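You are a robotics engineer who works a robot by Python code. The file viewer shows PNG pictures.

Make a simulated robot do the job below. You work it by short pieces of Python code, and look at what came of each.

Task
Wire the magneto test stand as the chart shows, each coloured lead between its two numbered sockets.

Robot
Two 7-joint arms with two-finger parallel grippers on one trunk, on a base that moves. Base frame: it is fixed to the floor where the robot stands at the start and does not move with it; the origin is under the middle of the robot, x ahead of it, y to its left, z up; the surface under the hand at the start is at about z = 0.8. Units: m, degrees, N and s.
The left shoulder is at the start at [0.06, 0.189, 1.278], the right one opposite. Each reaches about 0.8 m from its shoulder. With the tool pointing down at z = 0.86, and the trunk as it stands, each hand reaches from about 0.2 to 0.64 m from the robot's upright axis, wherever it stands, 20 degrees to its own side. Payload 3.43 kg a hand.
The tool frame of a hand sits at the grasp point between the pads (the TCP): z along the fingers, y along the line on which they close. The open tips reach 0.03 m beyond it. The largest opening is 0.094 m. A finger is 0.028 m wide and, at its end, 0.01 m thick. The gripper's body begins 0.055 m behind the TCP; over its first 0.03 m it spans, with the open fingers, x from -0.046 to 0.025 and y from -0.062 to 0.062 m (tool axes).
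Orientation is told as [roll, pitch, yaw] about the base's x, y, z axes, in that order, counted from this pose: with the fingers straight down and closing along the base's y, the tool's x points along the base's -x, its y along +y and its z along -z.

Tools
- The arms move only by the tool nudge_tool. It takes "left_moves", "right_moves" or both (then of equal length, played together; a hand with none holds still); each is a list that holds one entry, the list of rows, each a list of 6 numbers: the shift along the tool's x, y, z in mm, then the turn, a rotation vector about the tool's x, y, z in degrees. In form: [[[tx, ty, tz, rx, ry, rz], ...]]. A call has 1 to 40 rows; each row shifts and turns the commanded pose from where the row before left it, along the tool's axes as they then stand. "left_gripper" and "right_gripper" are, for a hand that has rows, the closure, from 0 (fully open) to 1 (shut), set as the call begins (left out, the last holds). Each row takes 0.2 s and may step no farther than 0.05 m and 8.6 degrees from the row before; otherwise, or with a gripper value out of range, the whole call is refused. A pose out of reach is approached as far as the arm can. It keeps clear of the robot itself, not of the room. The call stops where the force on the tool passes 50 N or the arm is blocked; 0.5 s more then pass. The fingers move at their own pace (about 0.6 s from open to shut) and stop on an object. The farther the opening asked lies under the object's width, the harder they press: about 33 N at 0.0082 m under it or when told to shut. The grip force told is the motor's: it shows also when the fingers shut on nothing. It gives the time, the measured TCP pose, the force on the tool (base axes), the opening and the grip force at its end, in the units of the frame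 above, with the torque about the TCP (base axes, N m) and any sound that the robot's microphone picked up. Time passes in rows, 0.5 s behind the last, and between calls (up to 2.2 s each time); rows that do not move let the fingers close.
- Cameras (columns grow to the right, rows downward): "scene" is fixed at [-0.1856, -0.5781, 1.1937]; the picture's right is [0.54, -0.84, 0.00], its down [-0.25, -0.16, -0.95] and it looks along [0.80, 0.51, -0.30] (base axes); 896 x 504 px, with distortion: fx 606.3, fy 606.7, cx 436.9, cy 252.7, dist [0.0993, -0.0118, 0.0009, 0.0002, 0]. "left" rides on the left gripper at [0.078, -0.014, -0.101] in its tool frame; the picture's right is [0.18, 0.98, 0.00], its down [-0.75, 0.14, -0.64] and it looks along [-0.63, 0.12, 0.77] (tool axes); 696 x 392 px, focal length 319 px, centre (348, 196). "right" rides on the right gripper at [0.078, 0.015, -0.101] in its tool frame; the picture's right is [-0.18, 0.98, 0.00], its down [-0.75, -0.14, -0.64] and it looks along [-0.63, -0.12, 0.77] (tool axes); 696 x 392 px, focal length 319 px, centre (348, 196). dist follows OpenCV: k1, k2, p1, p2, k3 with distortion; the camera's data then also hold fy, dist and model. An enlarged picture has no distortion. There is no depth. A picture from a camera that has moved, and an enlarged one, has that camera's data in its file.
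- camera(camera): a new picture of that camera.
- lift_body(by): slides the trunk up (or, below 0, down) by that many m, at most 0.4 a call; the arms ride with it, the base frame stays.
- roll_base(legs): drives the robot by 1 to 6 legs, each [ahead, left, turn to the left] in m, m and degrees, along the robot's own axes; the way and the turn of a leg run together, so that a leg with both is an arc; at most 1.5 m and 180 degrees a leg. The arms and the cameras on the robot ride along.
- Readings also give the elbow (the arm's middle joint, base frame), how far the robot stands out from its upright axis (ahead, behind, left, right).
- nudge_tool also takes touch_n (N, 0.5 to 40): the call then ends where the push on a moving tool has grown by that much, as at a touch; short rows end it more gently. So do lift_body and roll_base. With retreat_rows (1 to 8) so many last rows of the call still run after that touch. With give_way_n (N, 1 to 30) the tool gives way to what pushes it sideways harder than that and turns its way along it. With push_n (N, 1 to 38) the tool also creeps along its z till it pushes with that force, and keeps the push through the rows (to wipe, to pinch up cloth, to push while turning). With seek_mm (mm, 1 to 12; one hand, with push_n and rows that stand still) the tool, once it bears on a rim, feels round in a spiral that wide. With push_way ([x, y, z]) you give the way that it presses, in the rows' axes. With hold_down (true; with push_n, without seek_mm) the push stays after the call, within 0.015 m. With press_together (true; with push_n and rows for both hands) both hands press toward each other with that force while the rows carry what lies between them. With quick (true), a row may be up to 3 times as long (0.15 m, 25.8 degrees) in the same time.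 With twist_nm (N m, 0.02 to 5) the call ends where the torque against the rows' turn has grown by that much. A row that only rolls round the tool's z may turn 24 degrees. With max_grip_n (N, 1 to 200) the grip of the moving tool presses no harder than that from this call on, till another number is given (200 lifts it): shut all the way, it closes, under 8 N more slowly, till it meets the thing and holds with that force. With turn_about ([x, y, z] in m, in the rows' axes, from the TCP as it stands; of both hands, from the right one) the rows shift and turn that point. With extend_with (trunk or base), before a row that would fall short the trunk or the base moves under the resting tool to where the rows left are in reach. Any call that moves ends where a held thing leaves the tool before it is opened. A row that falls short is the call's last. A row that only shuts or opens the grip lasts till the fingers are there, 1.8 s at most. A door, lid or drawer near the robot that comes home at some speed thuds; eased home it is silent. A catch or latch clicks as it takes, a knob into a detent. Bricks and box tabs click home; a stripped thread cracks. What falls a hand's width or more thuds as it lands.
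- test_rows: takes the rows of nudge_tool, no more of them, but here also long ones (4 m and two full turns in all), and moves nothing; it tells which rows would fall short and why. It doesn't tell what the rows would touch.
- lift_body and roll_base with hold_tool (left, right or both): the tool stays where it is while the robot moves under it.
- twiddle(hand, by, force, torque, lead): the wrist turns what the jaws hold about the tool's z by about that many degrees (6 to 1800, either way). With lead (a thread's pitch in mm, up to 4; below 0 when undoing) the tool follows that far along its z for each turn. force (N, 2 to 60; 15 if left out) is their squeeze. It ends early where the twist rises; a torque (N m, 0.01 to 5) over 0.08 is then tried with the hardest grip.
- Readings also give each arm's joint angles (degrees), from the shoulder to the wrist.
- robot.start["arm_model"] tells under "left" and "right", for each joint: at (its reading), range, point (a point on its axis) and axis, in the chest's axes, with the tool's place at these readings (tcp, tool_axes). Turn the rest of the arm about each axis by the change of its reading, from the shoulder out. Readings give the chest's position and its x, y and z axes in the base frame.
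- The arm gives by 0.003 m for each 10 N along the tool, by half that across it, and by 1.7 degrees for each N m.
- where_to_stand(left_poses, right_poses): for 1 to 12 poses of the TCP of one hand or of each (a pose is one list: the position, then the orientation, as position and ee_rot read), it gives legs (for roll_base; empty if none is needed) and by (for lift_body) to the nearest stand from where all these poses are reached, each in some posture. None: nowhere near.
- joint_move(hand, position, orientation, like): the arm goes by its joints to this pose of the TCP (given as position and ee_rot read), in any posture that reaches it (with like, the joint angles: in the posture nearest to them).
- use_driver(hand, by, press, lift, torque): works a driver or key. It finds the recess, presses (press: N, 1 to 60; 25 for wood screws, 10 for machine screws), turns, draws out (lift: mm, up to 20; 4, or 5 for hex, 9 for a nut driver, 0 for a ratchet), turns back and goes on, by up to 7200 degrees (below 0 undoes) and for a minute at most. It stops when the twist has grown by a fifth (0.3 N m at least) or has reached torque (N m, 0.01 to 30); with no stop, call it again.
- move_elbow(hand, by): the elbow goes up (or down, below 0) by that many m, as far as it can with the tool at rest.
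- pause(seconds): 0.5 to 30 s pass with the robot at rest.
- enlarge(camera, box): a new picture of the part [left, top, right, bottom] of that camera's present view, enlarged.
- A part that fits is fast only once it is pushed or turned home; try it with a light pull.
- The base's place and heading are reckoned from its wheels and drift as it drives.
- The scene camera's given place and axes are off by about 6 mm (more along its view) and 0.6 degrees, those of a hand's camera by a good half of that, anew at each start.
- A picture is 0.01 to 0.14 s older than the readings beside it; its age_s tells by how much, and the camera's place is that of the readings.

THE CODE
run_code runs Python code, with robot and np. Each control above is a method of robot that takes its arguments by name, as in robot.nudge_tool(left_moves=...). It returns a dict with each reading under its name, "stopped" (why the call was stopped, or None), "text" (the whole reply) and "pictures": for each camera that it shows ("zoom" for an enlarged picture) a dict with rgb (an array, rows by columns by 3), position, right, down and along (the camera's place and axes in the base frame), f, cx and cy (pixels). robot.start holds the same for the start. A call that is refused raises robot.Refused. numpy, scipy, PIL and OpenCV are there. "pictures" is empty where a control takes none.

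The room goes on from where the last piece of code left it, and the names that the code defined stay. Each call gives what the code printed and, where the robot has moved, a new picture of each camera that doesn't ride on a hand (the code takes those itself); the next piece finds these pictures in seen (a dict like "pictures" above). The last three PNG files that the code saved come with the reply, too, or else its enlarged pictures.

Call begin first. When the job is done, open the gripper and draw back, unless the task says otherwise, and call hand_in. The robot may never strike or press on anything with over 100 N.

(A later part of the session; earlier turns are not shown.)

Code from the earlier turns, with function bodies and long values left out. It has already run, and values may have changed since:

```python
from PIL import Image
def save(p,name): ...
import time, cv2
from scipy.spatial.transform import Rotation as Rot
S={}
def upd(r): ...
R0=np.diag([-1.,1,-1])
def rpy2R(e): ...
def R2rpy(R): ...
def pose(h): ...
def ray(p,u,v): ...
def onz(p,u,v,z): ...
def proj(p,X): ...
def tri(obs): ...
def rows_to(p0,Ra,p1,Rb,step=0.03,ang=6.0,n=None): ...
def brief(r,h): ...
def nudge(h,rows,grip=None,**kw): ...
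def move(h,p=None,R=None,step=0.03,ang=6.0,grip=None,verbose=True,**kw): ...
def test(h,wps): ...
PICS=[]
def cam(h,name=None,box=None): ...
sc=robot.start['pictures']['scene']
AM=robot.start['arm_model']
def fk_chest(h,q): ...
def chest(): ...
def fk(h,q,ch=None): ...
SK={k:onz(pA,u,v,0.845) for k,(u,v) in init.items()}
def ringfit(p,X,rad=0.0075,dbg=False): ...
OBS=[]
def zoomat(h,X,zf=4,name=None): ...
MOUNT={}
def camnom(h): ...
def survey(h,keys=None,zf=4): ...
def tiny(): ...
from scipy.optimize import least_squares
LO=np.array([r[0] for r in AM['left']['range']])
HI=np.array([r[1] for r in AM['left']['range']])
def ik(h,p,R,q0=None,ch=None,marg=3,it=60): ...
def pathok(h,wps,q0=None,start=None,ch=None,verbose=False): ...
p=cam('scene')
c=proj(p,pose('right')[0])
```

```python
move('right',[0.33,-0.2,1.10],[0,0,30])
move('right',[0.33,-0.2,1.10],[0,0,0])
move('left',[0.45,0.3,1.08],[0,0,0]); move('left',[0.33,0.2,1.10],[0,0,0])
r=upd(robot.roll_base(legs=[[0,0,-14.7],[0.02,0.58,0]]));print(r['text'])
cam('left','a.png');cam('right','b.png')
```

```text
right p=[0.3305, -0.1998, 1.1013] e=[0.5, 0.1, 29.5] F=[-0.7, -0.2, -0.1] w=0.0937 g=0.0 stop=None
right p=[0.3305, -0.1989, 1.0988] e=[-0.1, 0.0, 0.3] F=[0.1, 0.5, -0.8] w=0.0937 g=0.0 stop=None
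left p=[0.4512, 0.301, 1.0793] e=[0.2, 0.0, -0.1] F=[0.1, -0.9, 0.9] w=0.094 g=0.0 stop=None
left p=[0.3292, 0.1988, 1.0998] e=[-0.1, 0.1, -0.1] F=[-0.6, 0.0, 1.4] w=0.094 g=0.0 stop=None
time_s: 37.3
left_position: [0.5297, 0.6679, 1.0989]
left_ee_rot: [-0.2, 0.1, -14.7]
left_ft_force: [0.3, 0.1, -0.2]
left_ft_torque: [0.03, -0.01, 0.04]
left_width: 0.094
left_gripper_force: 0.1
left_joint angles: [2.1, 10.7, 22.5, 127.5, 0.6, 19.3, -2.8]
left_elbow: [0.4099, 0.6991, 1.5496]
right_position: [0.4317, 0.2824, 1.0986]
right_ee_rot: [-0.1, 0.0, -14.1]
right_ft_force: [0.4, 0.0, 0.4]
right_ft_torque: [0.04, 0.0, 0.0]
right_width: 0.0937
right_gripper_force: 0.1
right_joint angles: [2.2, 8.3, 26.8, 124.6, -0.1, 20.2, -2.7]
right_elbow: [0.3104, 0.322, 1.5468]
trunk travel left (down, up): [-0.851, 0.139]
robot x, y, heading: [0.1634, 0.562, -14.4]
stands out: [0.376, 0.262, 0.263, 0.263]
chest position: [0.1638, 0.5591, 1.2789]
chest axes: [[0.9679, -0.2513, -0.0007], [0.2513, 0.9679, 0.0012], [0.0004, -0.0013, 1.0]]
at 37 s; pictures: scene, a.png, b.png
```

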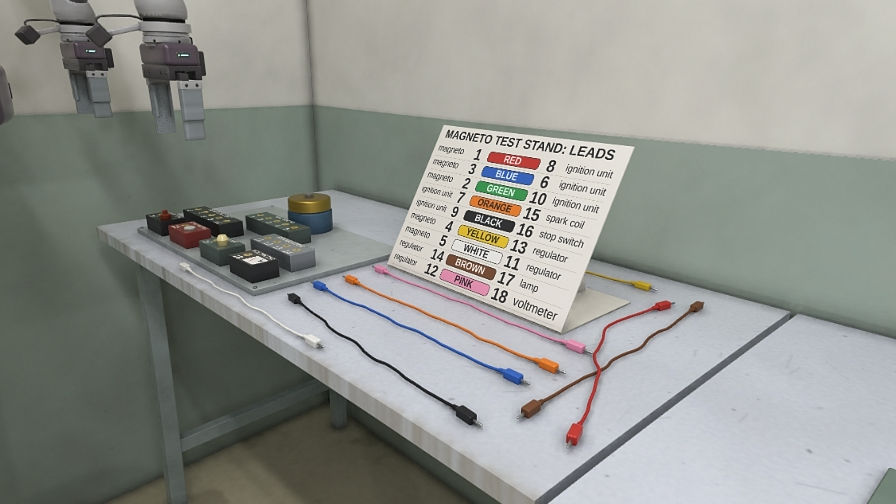

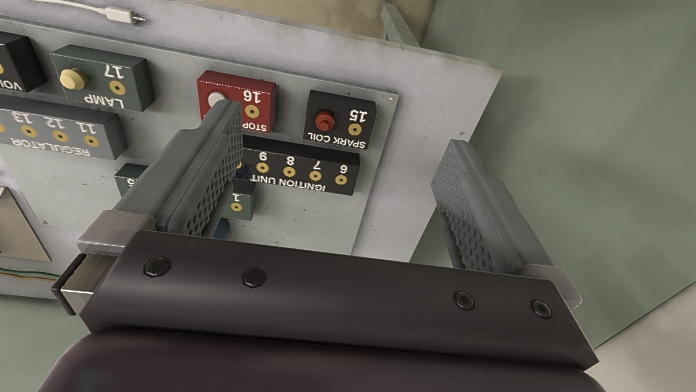

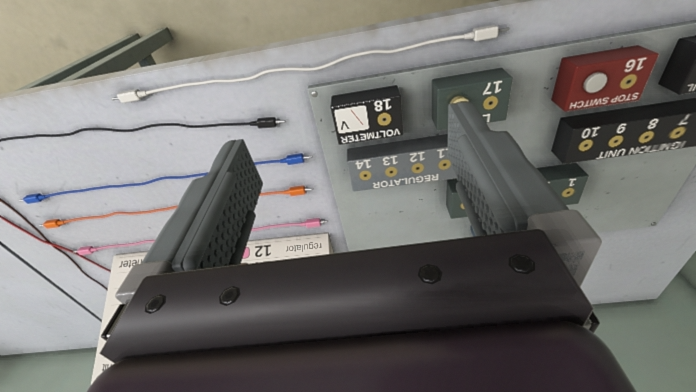

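```python
PSI=-14.7;TW=Rot.from_euler('z',PSI,degrees=True).as_matrix()  # table->base
def pose(h): return TW.T@np.array(S[h+'_position'],float), TW.T@rpy2R(S[h+'_ee_rot'])
def chest(): return TW.T@np.array(S['chest position']),TW.T@np.array(S['chest axes']).T
def conv(p):
    p=dict(p)
    for k in('position','right','down','along'):p[k]=TW.T@np.array(p[k])
    return p
def cam(h,name=None,box=None):
    r=robot.camera(camera=h) if box is None else robot.enlarge(camera=h,box=[int(b) for b in box])
    p=conv(r['pictures'][h if box is None else 'zoom']); p['hand']=h
    if h!='scene': p['pose']=pose(h);p['q']=S[h+'_joint angles'];p['ch']=chest()
    PICS.append(p); p['id']=len(PICS)-1
    if name: save(p,name)
    return p
def ori(yaw,tilt=0,roll=0): return Rot.from_euler('z',yaw,degrees=True).as_matrix()@Rot.from_euler('x',roll,degrees=True).as_matrix()@Rot.from_euler('y',-tilt,degrees=True).as_matrix()@R0
def unori(R):
    a=Rot.from_matrix(R@R0.T).as_euler('ZXY',degrees=True);return np.round([a[0],-a[2],a[1]],1)
def brief(r,h):
    p,R=pose(h)
    return f"{h} p={np.round(p,4)} yaw,tilt,roll={unori(R)} F={np.round(TW.T@r[h+'_ft_force'],1)} w={r[h+'_width']} g={r[h+'_gripper_force']} q={[round(x) for x in r[h+'_joint angles']]} stop={r['stopped']}"
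def base():
    x,y,a=S['robot x, y, heading'];p=TW.T@[x,y,0];return np.array([p[0],p[1],a-PSI])
def go(h,p=None,R=None,**kw):
    p0,Ra=pose(h);p=p0 if p is None else np.array(p,float);R=Ra if R is None else R
    ok,q=pathok(h,[(p,R)])
    if not ok: raise RuntimeError(f'not reachable {h} {p} {unori(R)} {np.round(q)}')
    return move(h,p,R,**kw)
SK={k:TW.T@x for k,x in SK.items()}
sc=conv(sc)
OBS0=OBS;OBS=[]
print(base())
go('right',[0.30,0.25,1.12],ori(0))
for p_,y,t in [([0.46,0.72,1.0],0,0),([0.50,0.56,0.98],0,5),([0.50,0.56,0.97],-45,10),([0.55,0.62,0.99],-90,-20),([0.55,0.62,1.0],-135,-10),([0.5,0.62,0.97],0,25),([0.50,0.58,0.98],50,5),([0.55,0.6,1.0],95,-25)]:
    try: go('left',p_,ori(y,t))
    except RuntimeError as e: print(e);continue
    upd(robot.pause(seconds=0.5));survey('left')
cam('left','a.png')
```

```text
[0.0154 0.5851 0.3   ]
right p=[0.3017 0.2502 1.1188] yaw,tilt,roll=[ 0.1 -0.1  0.2] F=[-0.1  0.2  0.6] w=0.0937 g=0.1 q=[33, 5, 25, 126, 0, 24, -34] stop=None
left p=[0.4601 0.7231 1.0009] yaw,tilt,roll=[-0.   0.3  0. ] F=[-0.8  0.1  0.3] w=0.094 g=0.0 q=[-7, 40, 21, 98, 0, 20, 7] stop=None
9 [1, 5, 6, 7, 8, 9, 10, 11, 15, 16]
left p=[0.5006 0.5584 0.9773] yaw,tilt,roll=[-0.2  4.6  0.2] F=[1.1 0.3 0.3] w=0.094 g=0.1 q=[-28, 54, 16, 79, -5, 28, 32] stop=None
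7 [2, 3, 4, 5, 6, 7, 8, 9, 10, 11, 12, 13, 14, 16]
left p=[0.4993 0.5605 0.9713] yaw,tilt,roll=[-44.8  10.1   0.1] F=[0.  0.2 0.5] w=0.094 g=0.1 q=[-25, 50, 20, 82, 11, 18, -30] stop=None
6 [1, 2, 4, 5, 11, 12, 18]
not reachable left [0.55 0.62 0.99] [-90. -20.   0.] [-25.  75. -12.  75. -23.  52. -49.]
left p=[0.5524 0.62   1.0005] yaw,tilt,roll=[-135.2  -10.1   -0.2] F=[-0.4  0.6 -0.7] w=0.094 g=0.2 q=[-22, 55, 14, 73, -16, 35, -100] stop=None
7 [2, 3, 4, 9, 10, 11, 12, 16]
left p=[0.498  0.6198 0.9697] yaw,tilt,roll=[-0.1 25.  -0.6] F=[0.4 0.9 0.9] w=0.094 g=0.0 q=[-24, 15, 88, 44, -43, 14, 65] stop=None
6 [1, 2, 3, 4, 6, 7, 8, 9, 10]
left p=[0.5008 0.5807 0.9791] yaw,tilt,roll=[50.1  5.3  0.3] F=[ 0.7 -0.   0.6] w=0.094 g=0.1 q=[-26, 36, 61, 38, -7, 43, 82] stop=None
7 [1, 2, 4, 5, 6, 7, 8, 9, 10]
left p=[0.5476 0.6015 1.0021] yaw,tilt,roll=[ 95.  -25.1   0. ] F=[0.3 0.4 0.1] w=0.094 g=0.0 q=[-10, 38, 59, 36, 35, 45, 80] stop=None
6 [1, 2, 3, 4, 5, 10, 16]
at 62 s; pictures: scene, a.png
```

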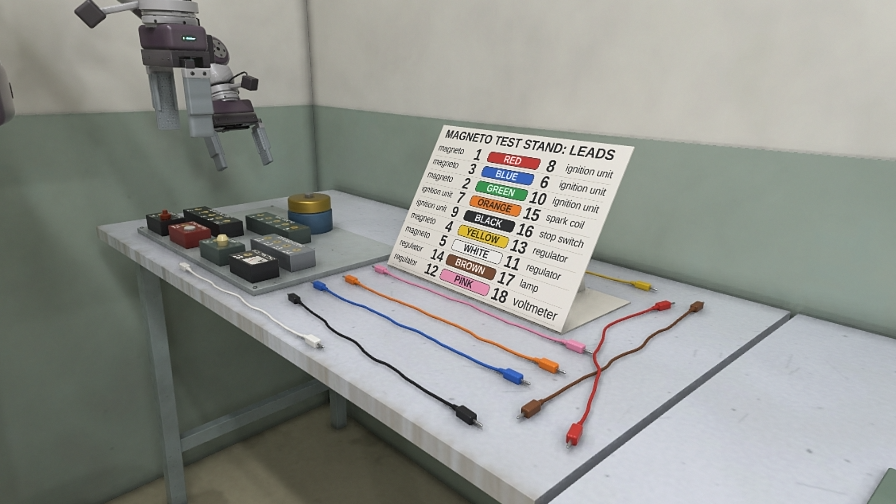

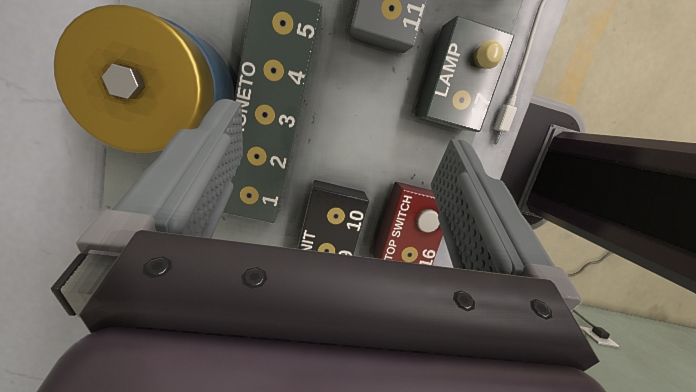

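```python
go('left',[0.45,0.72,1.08],ori(30));go('left',[0.30,0.88,1.12],ori(0))
for p_,y,t in [([0.44,0.42,1.02],0,0),([0.48,0.58,0.98],0,5),([0.50,0.56,0.97],45,10),([0.52,0.50,0.99],90,-10),([0.53,0.5,1.0],135,-10),([0.5,0.52,0.98],40,10),([0.49,0.55,0.97],0,20),([0.50,0.58,0.98],-50,5),([0.54,0.55,1.0],-95,-25)]:
    try: go('right',p_,ori(y,t))
    except RuntimeError as e: print(e);continue
    upd(robot.pause(seconds=0.5));survey('right')
cam('right','a.png')
NOM={'left':np.array([0.078,-0.014,-0.101]),'right':np.array([0.078,0.015,-0.101])}
for h in('left','right'):
    L=[p for p in PICS[60:] if p['hand']==h and 'pose' in p]
    o=np.array([p['pose'][1].T@(p['position']-p['pose'][0]) for p in L]);M=Rot.from_matrix([p['pose'][1].T@np.c_[p['right'],p['down'],p['along']] for p in L])
    print(h,o.mean(0),o.std(0),np.degrees((M.mean().inv()*M).as_rotvec()).std(0));MOUNT[h]=(o.mean(0),M.mean().as_matrix())
def ba(obs,use='cam'):
    keys=sorted({o[1] for o in obs})
    def camof(p,x):
        d=x[0:6] if p['hand']=='left' else x[6:12]
        if use=='cam': C=np.c_[p['right'],p['down'],p['along']];t=p['position']
        else:
            t,R=p['pose'];o,M=MOUNT[p['hand']];C=R@M;t=t+R@o
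        return t+C@d[:3],C@Rot.from_rotvec(d[3:]).as_matrix()
    def res(x):
        out=[]
        for i,k,u,v,_ in obs:
            p=PICS[i];t,C=camof(p,x);X=x[12+3*keys.index(k):][:3];d=C.T@(X-t)
            out+=[(d[0]-d[2]*(u-p['cx'])/p['f'])*1000,(d[1]-d[2]*(v-p['cy'])/p['f'])*1000]
        return np.array(out)
    x0=np.r_[np.zeros(12),np.concatenate([SK[k] for k in keys])]
    s=least_squares(res,x0,loss='soft_l1',f_scale=0.5,x_scale=0.001)
    return s.x,keys,res(s.x)
for use in('tcp','cam'):
    x,keys,rs=ba(OBS,use);print(use,len(rs),rs.std(),np.abs(rs).max(),x[:3]*1000,np.degrees(x[3:6]),x[6:9]*1000,np.degrees(x[9:12]))
for i,k in enumerate(keys):print(k,x[12+3*i:][:3])
```

```text
left p=[0.45   0.7198 1.0795] yaw,tilt,roll=[29.7  0.1 -0.1] F=[ 0.5 -0.1  0.4] w=0.094 g=0.1 q=[-8, 2, 70, 65, 0, 43, 37] stop=None
left p=[0.3008 0.8786 1.1201] yaw,tilt,roll=[ 0.3 -0.2 -0.2] F=[ 0.2  0.3 -1. ] w=0.094 g=0.0 q=[26, -16, 58, 109, 0, 29, -26] stop=None
right p=[0.441  0.4214 1.0206] yaw,tilt,roll=[ 0.2  0.1 -0.2] F=[-0.4 -0.   0.6] w=0.0937 g=0.1 q=[-4, 27, 40, 91, 0, 22, 4] stop=None
9 [1, 2, 10, 11, 12, 13, 14, 17, 18]
right p=[0.4819 0.5778 0.98  ] yaw,tilt,roll=[-0.4  5.   0.3] F=[ 0.3 -0.1  0.8] w=0.0937 g=0.1 q=[-25, 41, 35, 75, -5, 24, 30] stop=None
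9 [2, 3, 4, 5, 7, 8, 9, 12, 13, 14, 17, 18]
right p=[0.4984 0.5618 0.9709] yaw,tilt,roll=[45.4  9.6 -0.2] F=[-0.6 -0.2 -0.3] w=0.0937 g=0.1 q=[-20, 41, 39, 73, 13, 18, -38] stop=None
9 [1, 2, 3, 4, 5, 10, 11, 15, 16]
right p=[0.5205 0.4987 0.9892] yaw,tilt,roll=[89.8 -9.8  0. ] F=[-1.2  0.5 -0.8] w=0.0937 g=0.1 q=[-17, 46, 30, 67, -15, 39, -61] stop=None
7 [2, 3, 5, 11, 12]
right p=[0.5301 0.5005 1.0014] yaw,tilt,roll=[135.3 -10.   -0.1] F=[ 0.3 -0.7  0.7] w=0.0937 g=0.0 q=[-17, 42, 31, 74, -18, 30, -103] stop=None
7 [3, 4, 5, 10, 11, 12, 17]
right p=[0.5001 0.5195 0.9801] yaw,tilt,roll=[40.  10.  -0.1] F=[0.3 0.3 0.4] w=0.0937 g=0.1 q=[-14, 38, 37, 80, 15, 17, -39] stop=None
10 [1, 2, 3, 4, 5, 11, 12, 16]
right p=[0.489  0.5511 0.9695] yaw,tilt,roll=[-0.3 20.2 -0.1] F=[-0.2 -1.   1.1] w=0.0937 g=0.1 q=[-24, 21, 73, 56, -38, 14, 61] stop=None
7 [3, 4, 5, 9, 10, 11, 12, 13, 14]
right p=[0.5001 0.5798 0.9805] yaw,tilt,roll=[-49.8   5.   -0.1] F=[ 1.1 -0.9  0.9] w=0.0937 g=0.0 q=[-26, 38, 54, 48, -8, 40, 82] stop=None
7 [1, 2, 4, 5, 11, 12, 13, 14, 17]
right p=[0.5402 0.5488 1.0002] yaw,tilt,roll=[-95.  -25.   -0.4] F=[ 0.5 -0.5 -0.8] w=0.0937 g=0.1 q=[-8, 38, 54, 46, 38, 42, 75] stop=None
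7 [2, 3, 11]
left [ 0.0775 -0.0145 -0.1004] [0.0006 0.0008 0.0007] [0.064  0.0643 0.072 ]
right [ 0.0773  0.0147 -0.0999] [0.0006 0.0006 0.0007] [0.0462 0.068  0.0592]
tcp 270 0.5284671543333863 2.2218125226319554 [ 1.0236  0.8313 -0.4796] [0.1075 0.0811 0.116 ] [-0.1693  0.0153 -3.6217] [-0.1251  0.0676  0.0668]
cam 270 0.4621387400998813 1.6680480584403135 [ 0.3467  0.4779 -0.9251] [-0.0122  0.2289 -0.0605] [ 0.9313  0.0978 -4.3857] [-0.2063 -0.0811 -0.2335]
1 [0.6105 0.6616 0.8458]
2 [0.6103 0.6257 0.8459]
3 [0.61   0.5895 0.8462]
4 [0.6099 0.5539 0.8462]
5 [0.61   0.5178 0.8459]
6 [0.531  0.8071 0.8456]
7 [0.5308 0.771  0.8459]
8 [0.5306 0.7349 0.8461]
9 [0.5303 0.6988 0.8463]
10 [0.5302 0.6627 0.8461]
11 [0.5299 0.4838 0.8459]
12 [0.53   0.4479 0.8458]
13 [0.5297 0.4124 0.8462]
14 [0.5296 0.3765 0.8463]
15 [0.4513 0.8117 0.8429]
16 [0.4502 0.6851 0.8455]
17 [0.4503 0.5355 0.8456]
18 [0.45   0.4107 0.8462]
at 92 s; pictures: scene, a.png
```

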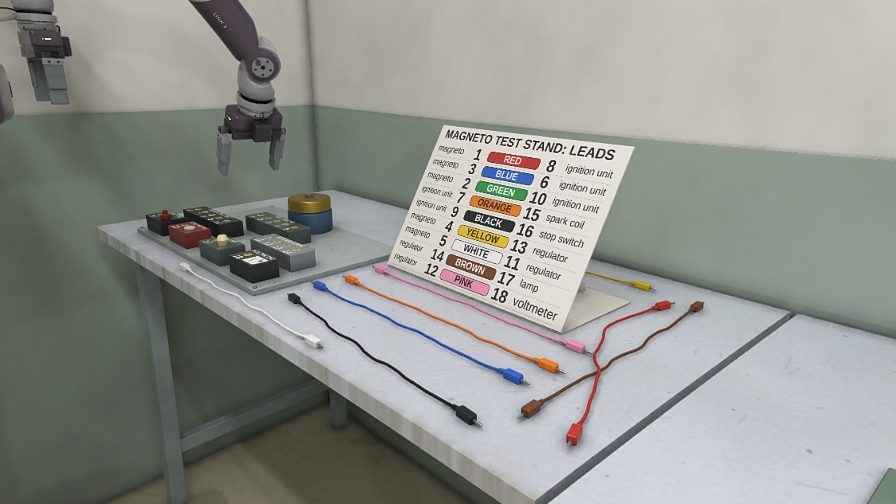

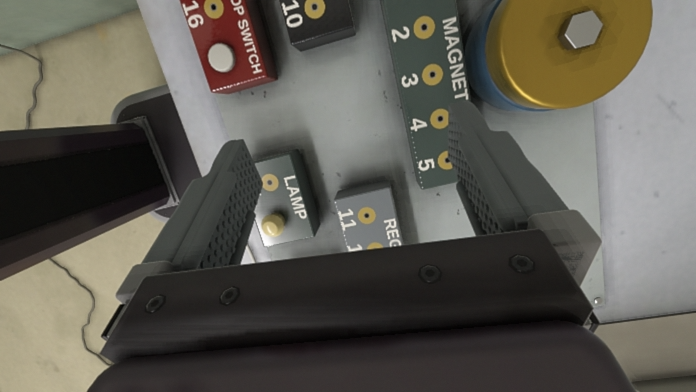

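```python
MOUNT['left']=(np.array([0.0775,-0.0145,-0.1004]),MOUNT['left'][1]);MOUNT['right']=(np.array([0.0775,0.0145,-0.1004]),MOUNT['right'][1])
def toolavg(p):
    t,R=p['pose'];o,M=MOUNT[p['hand']];g=p.get('given',p)
    R2=np.c_[g['right'],g['down'],g['along']]@M.T;t2=g['position']-R2@o
    return (t+t2)/2,Rot.from_matrix([R,R2]).mean().as_matrix()
rowsdef={1:(0,0),2:(0,1),3:(0,2),4:(0,3),5:(0,4),6:(1,0),7:(1,1),8:(1,2),9:(1,3),10:(1,4),11:(2,0),12:(2,1),13:(2,2),14:(2,3),15:(3,0),16:(4,0),17:(5,0),18:(6,0)}
rowu=[0.16,0.08,0.08,0,0,0,0]
def model(y):
    u0,z0,a,pitch=y[:4];vs=y[4:11];out={}
    for k,(r_,i) in rowsdef.items():
        v=vs[r_]-pitch*i;out[k]=np.array([u0+rowu[r_]+a*(v-0.6),v-a*(rowu[r_]-0.08),z0])
    return out
TA={i:toolavg(PICS[i]) for i in {o[0] for o in OBS}}
def res(x):
    M_=model(x[12:]);out=[]
    for i,k,u,v,_ in OBS:
        p=PICS[i];d=x[0:6] if p['hand']=='left' else x[6:12];t,R=TA[i];o,M=MOUNT[p['hand']];C=R@M;t=t+R@o+C@d[:3];C=C@Rot.from_rotvec(d[3:]).as_matrix()
        e=C.T@(M_[k]-t);out+=[(e[0]-e[2]*(u-p['cx'])/p['f'])*1000,(e[1]-e[2]*(v-p['cy'])/p['f'])*1000]
    return np.array(out)
s=least_squares(res,np.r_[np.zeros(12),0.45,0.846,0,0.036,0.6616,0.807,0.484,0.811,0.685,0.5355,0.4107],x_scale=0.001);x=s.x
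print(res(x).std(),x[:3]*1000,np.degrees(x[3:6]),x[6:9]*1000,np.degrees(x[9:12]),x[12:])
CAL={}
for h,d in(('left',x[:6]),('right',x[6:12])):
    o,M=MOUNT[h];CAL[h]=(o+M@d[:3],M@Rot.from_rotvec(d[3:]).as_matrix())
print(CAL)
SK=model(x[12:]);SK0={k:v.copy() for k,v in SK.items()}
print('ring dia',np.median([o[4]/PICS[o[0]]['f']*np.dot(SK[o[1]]-PICS[o[0]]['position'],PICS[o[0]]['along']) for o in OBS]))
def cam(h,name=None,box=None):
    r=robot.camera(camera=h) if box is None else robot.enlarge(camera=h,box=[int(b) for b in box])
    p=conv(r['pictures'][h if box is None else 'zoom']); p['hand']=h
    if h!='scene':
        p['pose']=pose(h);p['given']={k:p[k] for k in('position','right','down','along')}
        t,R=p['tool']=toolavg(p);o,M=CAL[h];C=R@M
        p.update(position=t+R@o,right=C[:,0],down=C[:,1],along=C[:,2])
    PICS.append(p); p['id']=len(PICS)-1
    if name: save(p,name)
    return p
def camnom(h):
    t,R=pose(h);o,M=CAL[h];C=R@M
    return dict(position=t+R@o,right=C[:,0],down=C[:,1],along=C[:,2],f=318.9,cx=348.,cy=196.)
go('right',[0.50,0.45,1.0],ori(-30,0));go('right',[0.47,0.28,0.90],ori(0,0))
pa=cam('right','a.png')
blk=np.array([0.451,0.25,0.812])
p1=zoomat('right',blk,5,'b.png')
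```

```text
0.4152302497136303 [ 0.5435  0.6164 -0.4796] [0.1282 0.1787 0.0326] [ 0.7345 -0.1875 -3.6801] [-0.1408 -0.0521 -0.0853] [0.4501 0.8452 0.0043 0.0359 0.6618 0.8066 0.484  0.8098 0.6851 0.5351
 0.4105]
{'left': (array([ 0.0774, -0.0139, -0.1012]), array([[ 0.1856, -0.7557, -0.6281],
       [ 0.9826,  0.1406,  0.1212],
       [-0.0032, -0.6396,  0.7687]])), 'right': (array([ 0.0798,  0.0157, -0.1031]), array([[-0.1836, -0.7523, -0.6327],
       [ 0.983 , -0.1391, -0.1198],
       [ 0.0022, -0.644 ,  0.7651]]))}
ring dia 0.016963911751446657
right p=[0.4985 0.4502 0.9997] yaw,tilt,roll=[-30.   -0.1   0. ] F=[-0.1  0.3  0. ] w=0.0937 g=0.1 q=[-8, 26, 61, 55, 0, 38, 38] stop=None
right p=[0.4711 0.2818 0.8979] yaw,tilt,roll=[-0.3 -0.  -0.1] F=[ 1.3 -1.  -1. ] w=0.0937 g=0.0 q=[16, 42, 62, 49, 0, 28, -16] stop=None
at 98 s; pictures: scene, a.png, b.png
```

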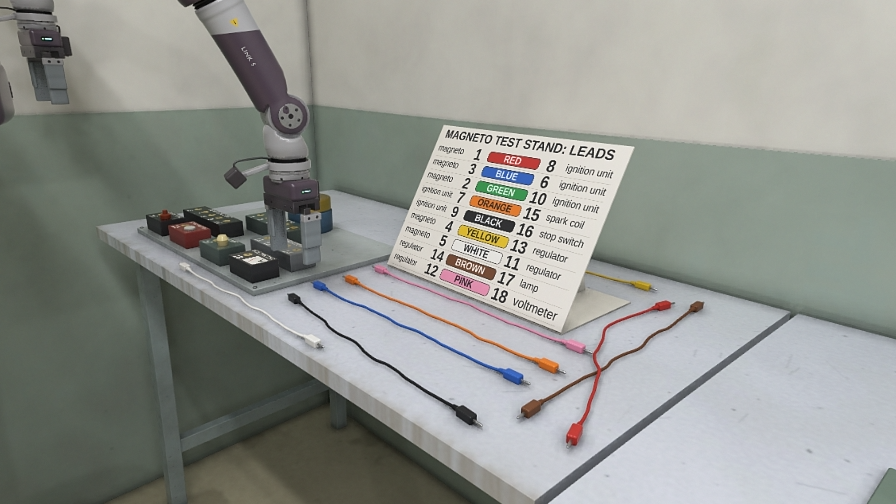

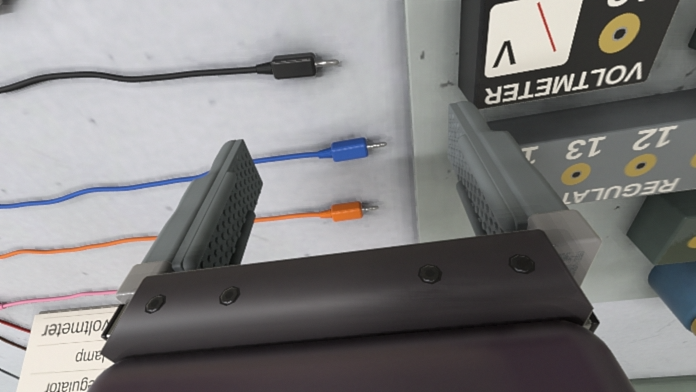

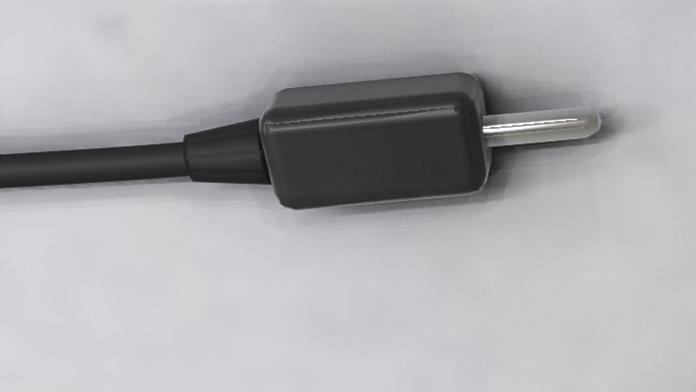

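```python
p1b=zoomat('right',[0.517,0.285,0.812],5,'a.png')
go('right',[0.47,0.23,0.92],ori(-90,-15))
p2=zoomat('right',[0.451,0.255,0.812],5,'b.png')
p2b=zoomat('right',[0.517,0.285,0.812],5,'c.png')
```

```text
right p=[0.47   0.2302 0.9211] yaw,tilt,roll=[-90.  -15.2   0. ] F=[ 1.5 -0.7  1.3] w=0.0937 g=0.0 q=[29, 48, 51, 47, 20, 43, 45] stop=None
at 102 s; pictures: scene, a.png, b.png, c.png
```

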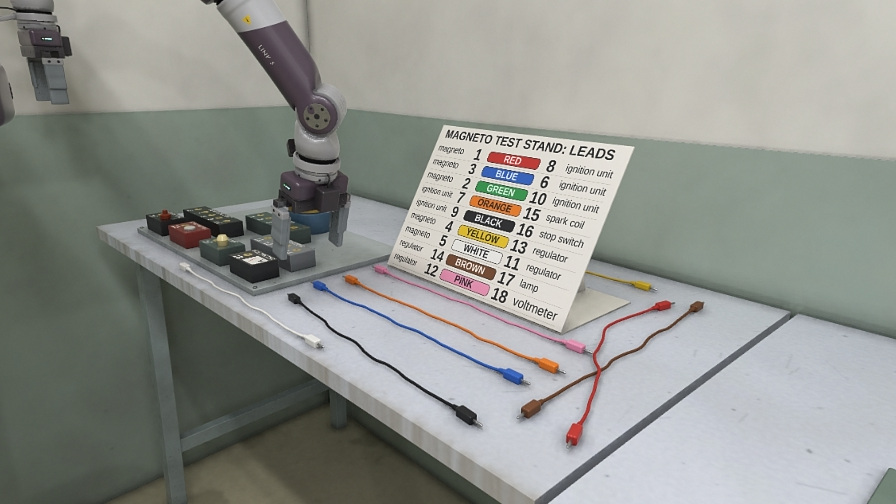

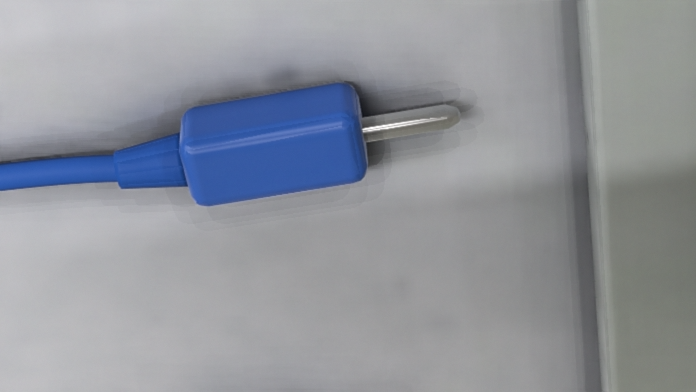

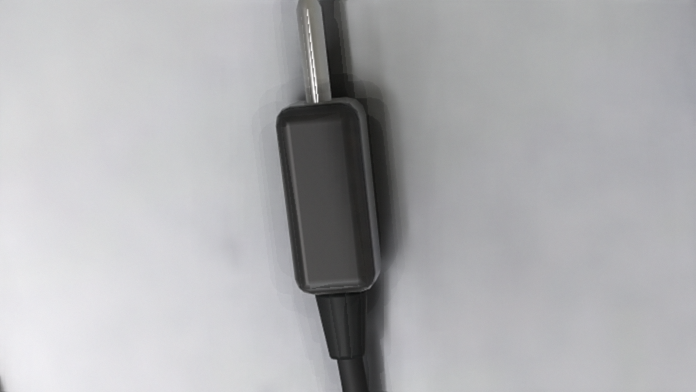

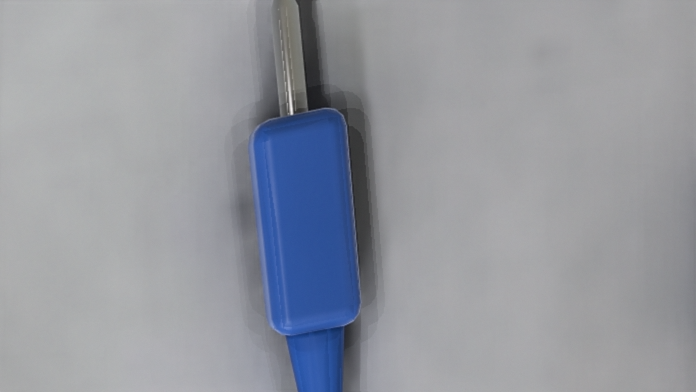

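```python
from scipy.spatial import ConvexHull
from scipy import ndimage as ndi
print(tri([(p1,603,122),(p2,308,-3)]),tri([(p1,186,158),(p2,346,359)]),tri([(p1b,460,114),(p2b,285,-5)]))
_d=np.random.RandomState(0).randn(120,3);_d/=np.linalg.norm(_d,axis=1)[:,None]
_c=np.array([[i,j,k] for i in(-1,1) for j in(-1,1) for k in(-1,1)])
def boxpts(L,W,H,r=0.002):
    return np.sign(_d)*(np.array([L,W,H])/2-r)+_d*r
def hullpts(p,P,n=80):
    q=proj(p,P);hq=q[ConvexHull(q).vertices];hq=np.r_[hq,hq[:1]]
    s=np.r_[0,np.cumsum(np.linalg.norm(np.diff(hq,axis=0),axis=1))];t=np.linspace(0,s[-1],n,endpoint=False)
    return np.c_[np.interp(t,s,hq[:,0]),np.interp(t,s,hq[:,1])]
def sd_hull(p,P,pts):
    q=proj(p,P);eq=ConvexHull(q).equations
    return (pts@eq[:,:2].T+eq[:,2]).max(1)
def bluemask(p):
    im=p['rgb'].astype(int);return (im[...,2]-im[...,0]>35).astype(np.uint8)
def contour(m):
    cs,_=cv2.findContours(m,cv2.RETR_EXTERNAL,cv2.CHAIN_APPROX_NONE);return max(cs,key=len)[:,0,:].astype(float)
cs=[(p,contour(bluemask(p))) for p in(p1b,p2b)]
def mk(x): return boxpts(*x[4:8])@Rot.from_euler('z',x[3]).as_matrix().T+x[:3]
x=np.r_[tri([(p1b,275,145),(p2b,305,222)]),np.pi/2,0.026,0.012,0.012,0.002]
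for thr in(25,10,5,4):
    sel=[(p,c[np.abs(sd_hull(p,mk(x),c))<thr]) for p,c in cs]
    s=least_squares(lambda x:np.concatenate([sd_hull(p,mk(x),c) for p,c in sel]),x,loss='soft_l1',x_scale=0.001,diff_step=1e-4);x=s.x
print(x,np.degrees(x[3]),s.fun.std())
a=np.array([np.cos(x[3]),np.sin(x[3]),0])
print((onz(p1b,460,114,x[2])-x[:3])@a,(onz(p1b,116,169,x[2])-x[:3])@a)
```

```text
[0.4503 0.2802 0.8045] [0.4449 0.2302 0.805 ] [0.5119 0.3022 0.8031]
[0.5115 0.2753 0.8038 1.5699 0.027  0.0123 0.0126 0.0034] 89.94746829204136 0.9015424067611992
0.026851666859575015 -0.023419238082327137
at 102 s; pictures: none, as the robot has not moved
```

```python
def drive(u,v,a=0):
    b=base();t=np.radians(b[2]);d=np.array([u-b[0],v-b[1]]);c,s=np.cos(t),np.sin(t)
    r=upd(robot.roll_base(legs=[[float(c*d[0]+s*d[1]),float(-s*d[0]+c*d[1]),float(a-b[2]) if abs(a-b[2])>0.8 else 0.]]));print('base',base(),r['stopped']);return r
go('right',[0.40,0.33,1.05],ori(0,10))
go('left',[0.36,0.80,1.08],ori(0,10))
drive(0.02,0.07)
go('left',[0.48,0.26,1.08],ori(0,5));go('right',[0.48,-0.14,1.08],ori(0,5))
pl=cam('left','a.png');pr=cam('right','b.png')
```

```text
right p=[0.3978 0.3292 1.0504] yaw,tilt,roll=[ 0.6 10.2 -0.1] F=[ 0.7  0.7 -0.3] w=0.0937 g=0.1 q=[13, -8, 74, 87, 7, 18, -20] stop=None
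left p=[0.3579 0.7989 1.0795] yaw,tilt,roll=[ 0.1 10.2  0. ] F=[ 0.1  0.  -0.5] w=0.094 g=0.0 q=[6, -7, 58, 110, 6, 9, -12] stop=None
base [ 0.0195  0.0586 -0.2   ] None
left p=[0.4803 0.2581 1.081 ] yaw,tilt,roll=[-0.1  5.   0.2] F=[ 0.4 -0.5 -0.3] w=0.094 g=0.0 q=[2, 16, 46, 85, 0, 29, -2] stop=None
right p=[ 0.4799 -0.1407  1.0799] yaw,tilt,roll=[0.1 5.1 0. ] F=[0.4 0.5 0.6] w=0.0937 g=0.1 q=[2, 5, 66, 68, 0, 35, -2] stop=None
at 113 s; pictures: scene, a.png, b.png
```

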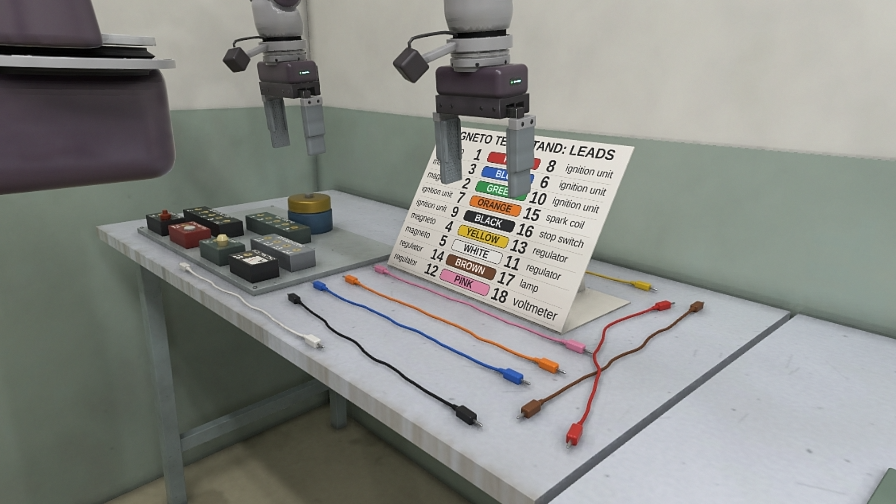

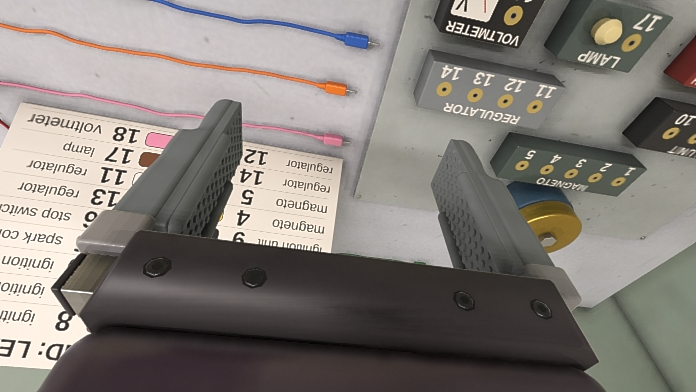

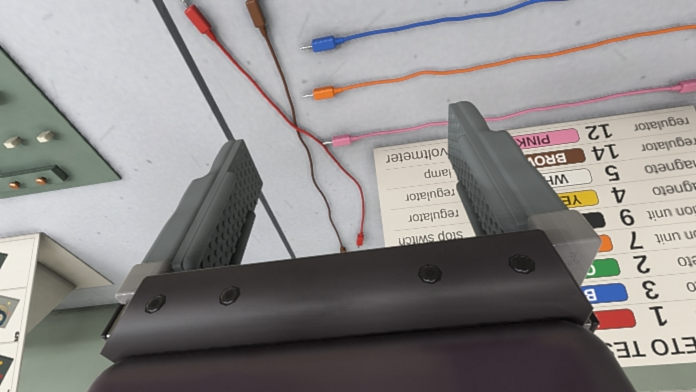

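```python
ZT=0.799;ZP=0.805
print('chart BL',onz(pl,343,159,.8),onz(pr,693,106,.8),'BR',onz(pl,22,102,.8),onz(pr,373,149,.8))
o,d=ray(sc,634,146);print('chart TR',o+d*(-0.125-o[1])/d[1]);o,d=ray(sc,443,125);print('chart TL',o+d*(0.305-o[1])/d[1]); print('foot',onz(sc,633,300,.8),onz(sc,562,332,.8))
print('plate',onz(pl,355,198,.808),'drum',tri([(pl,548,240),(sc,305,195)]))
for n,(p,u,v) in dict(blueL=(pl,355,41),blueR=(pr,323,44),orL=(pl,336,89),orR=(pr,323,93),pinkL=(pl,333,140),pinkR=(pr,341,141),redN=(pr,197,20),brownN=(pr,255,13),redF=(pr,360,239),brownF=(pr,343,250)).items(): print(n,onz(p,u,v,ZP))
for k,(u,v) in {14:(446,91),11:(535,106),5:(523,165),1:(618,182),18:(513,16),17:(630,43)}.items():print(k,onz(pl,u,v,0.8452)-SK[k])
```

```text
chart BL [0.6845 0.2862 0.8   ] [0.6872 0.2902 0.8   ] BR [ 0.6725 -0.137   0.8   ] [ 0.6757 -0.1348  0.8   ]
chart TR [ 0.815  -0.125   1.0689]
chart TL [0.8255 0.305  1.0694]
foot [ 0.8782 -0.1157  0.8   ] [ 0.6819 -0.1124  0.8   ]
plate [0.7532 0.3181 0.808 ] drum [0.6588 0.5561 0.9159]
blueL [0.517  0.2704 0.805 ]
blueR [ 0.5177 -0.171   0.805 ]
orL [0.5759 0.2586 0.805 ]
orR [ 0.5745 -0.1848  0.805 ]
pinkL [0.6505 0.2663 0.805 ]
pinkR [ 0.6495 -0.1771  0.805 ]
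redN [ 0.4694 -0.2956  0.805 ]
brownN [ 0.4744 -0.2332  0.805 ]
redF [ 0.8781 -0.1861  0.805 ]
brownF [ 0.9068 -0.2248  0.805 ]
14 [ 0.0066 -0.0011 -0.    ]
11 [ 0.0042 -0.0039 -0.    ]
5 [ 0.0041 -0.0032 -0.    ]
1 [ 0.0059 -0.0033 -0.    ]
18 [ 0.0055 -0.0042 -0.    ]
17 [ 0.0056 -0.0047 -0.    ]
at 113 s; pictures: none, as the robot has not moved
```

```python
def sdbox(P,lo,hi):
    c=(np.array(lo)+hi)/2;e=(np.array(hi)-lo)/2;q=np.abs(P-c)-e
    return np.linalg.norm(np.maximum(q,0),axis=1)+np.minimum(q.max(1),0)
def standoff(): return np.mean([SK[k]-SK0[k] for k in SK],0)
def obst(P):
    Q=P-standoff();D={}
    D['table']=sdbox(P,[0.35,-1.5,0.74],[1.03,1.03,ZT])
    D['wall']=1.03-P[:,0]
    D['plate']=sdbox(Q,[0.40,0.32,0.79],[0.76,0.86,0.808])
    D['mod']=np.min([sdbox(Q,[0.422,0.335,0.8],[0.48,0.84,0.8455]),sdbox(Q,[0.50,0.353,0.8],[0.56,0.507,0.8455]),sdbox(Q,[0.50,0.64,0.8],[0.56,0.83,0.8455]),sdbox(Q,[0.58,0.495,0.8],[0.64,0.685,0.8455])],0)
    D['knob']=np.min([sdbox(Q,[0.438,0.493,0.8],[0.462,0.517,0.872]),sdbox(Q,[0.438,0.638,0.8],[0.462,0.664,0.853]),sdbox(Q,[0.437,0.768,0.8],[0.463,0.795,0.872])],0)
    r=np.hypot(Q[:,0]-0.695,Q[:,1]-0.59)-0.052;z=Q[:,2]-0.905
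    D['drum']=np.hypot(np.maximum(r,0),np.maximum(z,0))+np.minimum(np.maximum(r,z),0)
    n=np.array([-0.27,0,0.14]);n/=np.linalg.norm(n);t=np.array([n[2],0,-n[0]]);C=P-[0.677,0,0.8]
    D['chart']=np.minimum(sdbox(np.c_[C@t,P[:,1],C@n],[0,-0.14,-0.012],[0.307,0.305,0.0]),sdbox(P,[0.68,-0.14,0.79],[0.885,0.30,0.805]))
    D['chart']=np.minimum(D['chart'],sdbox(P,[0.78,-0.05,0.8],[0.87,0.22,0.98]))
    return D
def boxgrid(x,y,z,n=(3,3,3)): return np.array([[a,b,c] for a in np.linspace(*x,n[0]) for b in np.linspace(*y,n[1]) for c in np.linspace(*z,n[2])])
def gripts(h,w=0.02):
    yc=CAL[h][0][1];G={}
    G['tip']=np.r_[boxgrid((-.014,.014),(w/2,w/2+.01),(0.0,.03),(3,2,3)),boxgrid((-.014,.014),(-w/2-.01,-w/2),(0.0,.03),(3,2,3))]
    G['finger']=boxgrid((-.015,.015),(-w/2-.02,w/2+.02),(-.055,0.003),(2,3,4))
    G['body']=np.r_[boxgrid((-.027,.027),(-.064,.064),(-.115,-.055),(2,7,3)),boxgrid((-.05,-.027),(-.03,.03),(-.105,-.062),(2,3,2))]
    G['cam']=np.array([[x,yc+y,z] for x,z in[(.094,-.104),(.109,-.125),(.074,-.112),(.09,-.142),(.06,-.13)] for y in(-.025,0,.025)])
    return G
def clearance(h,p,R,q=None,w=0.02,ch=None):
    out={}
    parts={k:(G@R.T+p,0) for k,G in gripts(h,w).items()}
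    parts['wrist']=(np.array([p-R[:,2]*d for d in(.14,.17,.205)]),0.048)
    if q is not None:
        _,_,pts,_=fk(h,q,ch);parts['arm']=(np.array([pts[i]+(pts[j]-pts[i])*t for i,j in((5,4),(4,3),(3,2),(2,1)) for t in np.linspace(0,1,5)]),0.05)
    for k,(P,r) in parts.items():
        D=obst(P);n=min(D,key=lambda n:D[n].min());out[k]=(round(float(D[n].min()-r),4),n)
    return out
def armpts(h,p,R,q):
    _,_,pts,_=fk(h,q)
    A=[(pts[i]+(pts[j]-pts[i])*t,0.048) for i,j in((5,4),(4,3),(3,2)) for t in np.linspace(0,1,5)]+[(p-R[:,2]*d,r) for d,r in((.17,.045),(.14,.045),(.085,.07),(.02,.04),(-.015,.03))]+[(p+R@[.091,CAL[h][0][1],-.123],.03)]
    return np.array([a for a,_ in A]),np.array([r for _,r in A])
def other(h): return 'left' if h=='right' else 'right'
def check(h,wps,w=None,start=None,q0=None):
    p0,Ra=start or pose(h);q=np.array(S[h+'_joint angles'] if q0 is None else q0,float);worst=0;cl={};w=S[h+'_width'] if w is None else w
    o=other(h);B,rb=armpts(o,*pose(o),S[o+'_joint angles']);jump=0
    for p,R in wps:
        p=np.array(p,float);rv=Rot.from_matrix(Ra.T@R).as_rotvec();n=max(1,int(np.ceil(np.linalg.norm(p-p0)/0.025)),int(np.ceil(np.degrees(np.linalg.norm(rv))/6)))
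        for i in range(1,n+1):
            pi,Ri=p0+(p-p0)*i/n,Ra@Rot.from_rotvec(rv*i/n).as_matrix()
            q2,e=ik(h,pi,Ri,q,it=25);worst=max(worst,e);jump=max(jump,np.abs(q2-q).max());q=q2
            c=clearance(h,pi,Ri,q,w);A,ra=armpts(h,pi,Ri,q)
            c['other']=(round(float((np.linalg.norm(A[:,None]-B,axis=2)-ra[:,None]-rb).min()),3),'arm')
            for k,v in c.items():
                if k not in cl or v[0]<cl[k][0]:cl[k]=v
        p0,Ra=p,R
    return worst,q,cl,jump
def go(h,p=None,R=None,tipmin=0.004,bodymin=0.008,**kw):
    p0,Ra=pose(h);p=p0 if p is None else np.array(p,float);R=Ra if R is None else R
    w=None if kw.get('grip') is None else max(S[h+'_width'] if kw['grip']>0.9 else 0,0.094*(1-kw['grip']))
    worst,q,cl,jump=check(h,[(p,R)],w)
    if worst>0.002: raise RuntimeError(f'not reachable {h} {p} {unori(R)} {np.round(q)}')
    bad={k:v for k,v in cl.items() if v[0]<(tipmin if k=='tip' else bodymin)}
    if bad: raise RuntimeError(f'clearance {h} {p} {unori(R)} {bad}')
    r=move(h,p,R,**kw)
    if not r['stopped'] and (np.linalg.norm(pose(h)[0]-p)>0.006 or np.degrees(Rot.from_matrix(pose(h)[1].T@R).magnitude())>2): raise RuntimeError('fell short: '+r['text'][:400])
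    return r
def cmask(p,col):
    im=cv2.GaussianBlur(p['rgb'],(3,3),0);hsv=cv2.cvtColor(im,cv2.COLOR_RGB2HSV).astype(int);im=im.astype(int);r,g,b=im[...,0],im[...,1],im[...,2];H,Sa,V=hsv[...,0],hsv[...,1],hsv[...,2]
    m={'blue':lambda:b-r>35,'orange':lambda:(H>4)&(H<20)&(Sa>120)&(V>90),'pink':lambda:(r-g>30)&(b-g>4),'red':lambda:((H<6)|(H>172))&(Sa>110),'brown':lambda:(H>2)&(H<20)&(Sa>60)&(V<185),'green':lambda:(g-r>22)&(Sa>80),'yellow':lambda:(H>17)&(H<35)&(Sa>100),'black':lambda:(V<95)&(Sa<70),'white':lambda:(r-b>WTH[p['hand']])&(Sa<70)}[col]()
    return cv2.morphologyEx(m.astype(np.uint8),cv2.MORPH_OPEN,np.ones((3,3),np.uint8))
WTH={'left':10,'right':2,'scene':0}
BODY=boxpts(0.0265,0.012,0.012,0.003)
def plugR(yaw): return Rot.from_euler('z',yaw,degrees=True).as_matrix()
def drawplug(p,c,Rp,img=None,color=(0,255,0)):
    img=p['rgb'].copy() if img is None else img
    hp=hullpts(p,BODY@Rp.T+c,60)
    for q in hp:cv2.circle(img,tuple(int(round(t)) for t in q),1,color,-1)
    for s_ in(0.027,0.0133,-0.0234):cv2.drawMarker(img,tuple(int(round(t)) for t in proj(p,c+Rp[:,0]*s_)),(255,0,255),cv2.MARKER_CROSS,10,1)
    return img
def fitplug(p,col,c0,yaw0,z=ZP):
    m=cmask(p,col);c0=np.array([c0[0],c0[1],z]);px=p['f']/np.dot(c0-p['position'],p['along'])/1000
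    k=cv2.getStructuringElement(cv2.MORPH_ELLIPSE,(int(8.6*px)|1,)*2);mc=cv2.morphologyEx(m,cv2.MORPH_CLOSE,np.ones((int(1.5*px)|1,)*2,np.uint8));mo=cv2.morphologyEx(mc,cv2.MORPH_OPEN,k)
    n,lab,st,ce=cv2.connectedComponentsWithStats(mo);pc=proj(p,c0)
    cand=[i for i in range(1,n) if 150<st[i,4]/px**2<900]
    if not cand: raise RuntimeError('no plug blob')
    i=min(cand,key=lambda i:np.linalg.norm(ce[i]-pc));c=onz(p,*ce[i],z)
    cs,_=cv2.findContours(mc,cv2.RETR_EXTERNAL,cv2.CHAIN_APPROX_NONE);C=np.concatenate([k[:,0,:] for k in cs]).astype(float)
    mk=lambda x:BODY@plugR(x[2]).T+[x[0]/1000,x[1]/1000,z]
    ys,xs=np.nonzero(lab==i);Pz=np.array([onz(p,a,b,z)[:2] for a,b in zip(xs[::50],ys[::50])]);e=np.linalg.eigh(np.cov(Pz.T))[1][:,1];y=np.degrees(np.arctan2(e[1],e[0]))
    y=yaw0+(y-yaw0+90)%180-90;x=np.array([c[0]*1000,c[1]*1000,y])
    for thr in(3.5,2,1,0.7):
        sel=C[np.abs(sd_hull(p,mk(x),C))<thr*px]
        s=least_squares(lambda x:sd_hull(p,mk(x),sel)/px,x,loss='cauchy',f_scale=0.4,diff_step=None);x=s.x
    c=np.array([x[0]/1000,x[1]/1000,z]);print(f'{col} plug c={np.round(c,4)} yaw={x[2]:.1f} rms={s.fun.std():.2f}mm n={len(sel)/px:.0f}mm')
    return c,x[2]
def findplug(h,col,c0,yaw0,name=None,zf=3.5,z=ZP):
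    p=zoomat(h,[c0[0],c0[1],z],zf)
    if name:save(p,name)
    c,y=fitplug(p,col,c0,yaw0,z)
    if name:Image.fromarray(drawplug(p,c,plugR(y))).save(name)
    return c,y
TH=30.
def pickpose(c,yaw,th=TH,sA=-0.0035,hA=-0.005):
    R=ori(yaw-180,-(90-th));a=plugR(yaw)[:,0]
    A=np.array(c)+a*sA+[0,0,hA]
    return A-R@[-0.014,0,0.03],R
for k in SK:SK[k]=SK0[k]+[0.005,-0.0035,0]
go('right',[0.40,-0.25,1.05],ori(0,10))
P,R=pickpose([0.517,0.2704,ZP],90);print(P,unori(R))
print(check('left',[([0.46,0.25,0.98],ori(-45,-20)),(P+[0,0,0.05],R),(P,R)],0.035))
```

```text
right p=[ 0.3996 -0.2504  1.0494] yaw,tilt,roll=[-0.1  9.9 -0.2] F=[-0.6 -0.5  0. ] w=0.0937 g=0.1 q=[23, -6, 75, 82, 11, 20, -33] stop=None
[0.517  0.2479 0.8271] [-90. -60.   0.]
(np.float64(0.08616914971168917), array([-19.4443,  92.9885,   2.0964,  76.7058, -68.8469,  52.    ,
        -7.3564]), {'tip': (0.001, 'table'), 'finger': (0.0136, 'table'), 'body': (0.0158, 'table'), 'cam': (0.1451, 'table'), 'wrist': (0.0501, 'table'), 'arm': (0.1226, 'table'), 'other': (0.257, 'arm')}, np.float64(34.18830481968474))
at 115 s; pictures: scene
```

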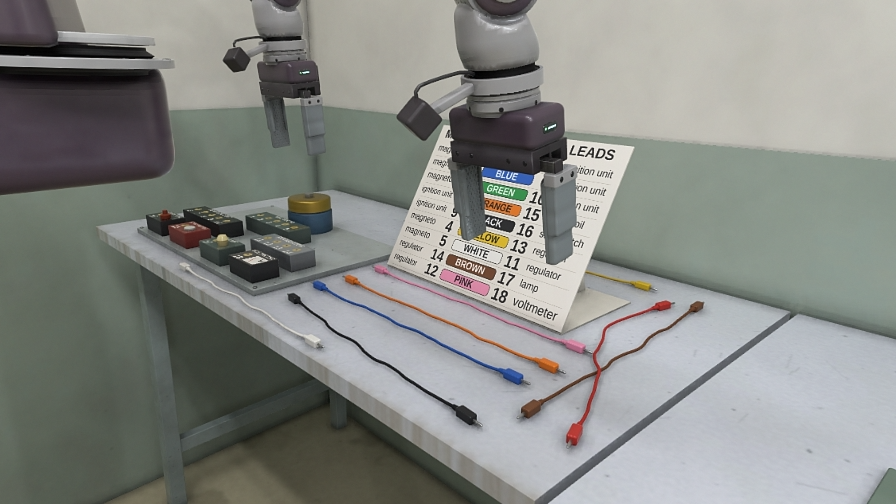

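```python
def chat(u,v,z,a=0): return np.array([u,v,z]),Rot.from_euler('z',a,degrees=True).as_matrix()
def sols(h,p,R,ch=None,j3s=(0,30,60,85)):
    # analytic-ish: for each j3 solve the arm, then both wrist branches
    out=[]
    for j3 in j3s:
        for j5,j6 in((0,30),(90,-60),(-90,-60),(90,40),(-90,40),(0,-40)):
            for j7 in(-110,0,110):
                q=np.array([0,50,j3,100-j3/2,j5,j6,j7],float)
                for k in range(40):
                    t,Rc,pts,axs=fk(h,q,ch);e=np.r_[p-t,0.3*Rot.from_matrix(R@Rc.T).as_rotvec()]
                    if np.linalg.norm(e)<3e-4:break
                    J=np.r_[np.cross(axs,t-pts).T,0.3*axs.T];J[:,2]=0
                    dq=np.degrees(J.T@np.linalg.solve(J@J.T+1e-4*np.eye(6),e));q+=dq*min(1,30/np.abs(dq).max())
                else: continue
                q=(q+180)%360-180
                if not any(np.abs(q-o).max()<3 for o in out) and (q>LO).all() and (q<HI).all():out.append(q)
    return out
t0=time.time()
for z in(1.28,1.15,1.05):
  for bu in(0.02,):
    print('z',z,'bu',bu)
    for q in sols('left',P,R,chat(bu,0.06,z),j3s=(0,60)):print('  pick',np.round(q))
    for q in sols('left',np.array([0.52,0.80,0.88]),ori(0,30),chat(bu,0.58,z),j3s=(0,60)):print('  ins',np.round(q))
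print(time.time()-t0)
```

```text
z 1.28 bu 0.02
  pick [-22. 115.   0.  25. 125. -80. 143.]
  ins [  5.  75.   0. 107.  -5. -32.  -0.]
  ins [  5.  45.  60.  64.  -8. -19.   3.]
z 1.15 bu 0.02
  pick [-22.  83.   0.  70. 123. -73. 154.]
  pick [-22.  67.  60.   6. 126. -84. 137.]
  ins [  5.  52.   0. 121.  -7. -22.   2.]
  ins [  5.  19.  60.  81. -16. -10.  11.]
  ins [   5.   19.   60.   81.  164.   10. -169.]
z 1.05 bu 0.02
  pick [-22.  67.   0.  83. 124. -75. 151.]
  pick [-22.  44.  60.  31. 126. -83. 138.]
  ins [   5.   34.    0.  124.  161.    8. -165.]
  ins [  5.  34.   0. 124. -19.  -8.  14.]
  ins [  5.   0.  60.  84.  26.   6. -31.]
  ins [   5.    0.   60.   84. -154.   -6.  149.]
2.6356887817382812
at 115 s; pictures: none, as the robot has not moved
```

```python
def trunk(z,**kw):
    r=upd(robot.lift_body(by=float(z-S['chest position'][2]),**kw));print('chest z',S['chest position'][2],r['stopped']);return r
trunk(1.20)
b=base()
go('left',[0.45,b[1]+0.189,0.98],ori(0,10));go('left',[0.46,b[1]+0.189,0.95],ori(0,55))
go('right',[0.45,b[1]-0.189,0.98],ori(0,10));go('right',[0.46,b[1]-0.189,0.95],ori(0,55));go('right',[0.44,-0.25,0.96],ori(0,55))
wps=[([0.50,0.24,0.93],R),(P+[0,0,0.04],R),(P,R)]
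print(check('left',wps,0.035));print(test('left',wps))
```

```text
chest z 1.2018 None
left p=[0.4505 0.2479 0.9773] yaw,tilt,roll=[-0.  10.2 -0.1] F=[ 0.1  0.2 -0.8] w=0.094 g=0.0 q=[0, 7, 54, 91, 0, 17, 0] stop=None
left p=[0.4591 0.248  0.9532] yaw,tilt,roll=[-0.  54.8 -0.3] F=[ 0.2 -0.7  0.1] w=0.094 g=0.1 q=[0, 2, 83, 94, 0, -54, 0] stop=None
right p=[ 0.4505 -0.1297  0.9806] yaw,tilt,roll=[-0.2  9.8 -0.4] F=[-0.1  0.2 -1.1] w=0.0937 g=0.1 q=[0, -2, 68, 81, -1, 23, 1] stop=None
right p=[ 0.4605 -0.1311  0.9498] yaw,tilt,roll=[-0.  55.2  0.4] F=[-0.1  0.2 -0.2] w=0.0937 g=0.0 q=[0, -2, 96, 82, -1, -51, 1] stop=None
right p=[ 0.4397 -0.2496  0.9604] yaw,tilt,roll=[ 0.3 54.8  0.2] F=[ 0.  -0.4 -0.1] w=0.0937 g=0.0 q=[33, 0, 90, 83, -36, -50, 5] stop=None
(np.float64(0.09449338934443101), array([ -23.104 ,   98.0687,  -23.    ,  101.1529,  101.5   ,  -58.5391,
       -169.    ]), {'tip': (0.001, 'table'), 'finger': (0.0136, 'table'), 'body': (0.0158, 'table'), 'cam': (0.1451, 'table'), 'wrist': (0.0501, 'table'), 'arm': (0.0897, 'table'), 'other': (0.225, 'arm')}, np.float64(24.36476081765352))
left hand would fall short: row 1, 2, 3 (row 1: joint 7 at its end (1 is at the shoulder); short by 0.013 m and 35.0 degrees; another posture of the arm reaches the last pose; with extend_with the robot looks for a place from which the rows are in reach)
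at 127 s; pictures: scene
```

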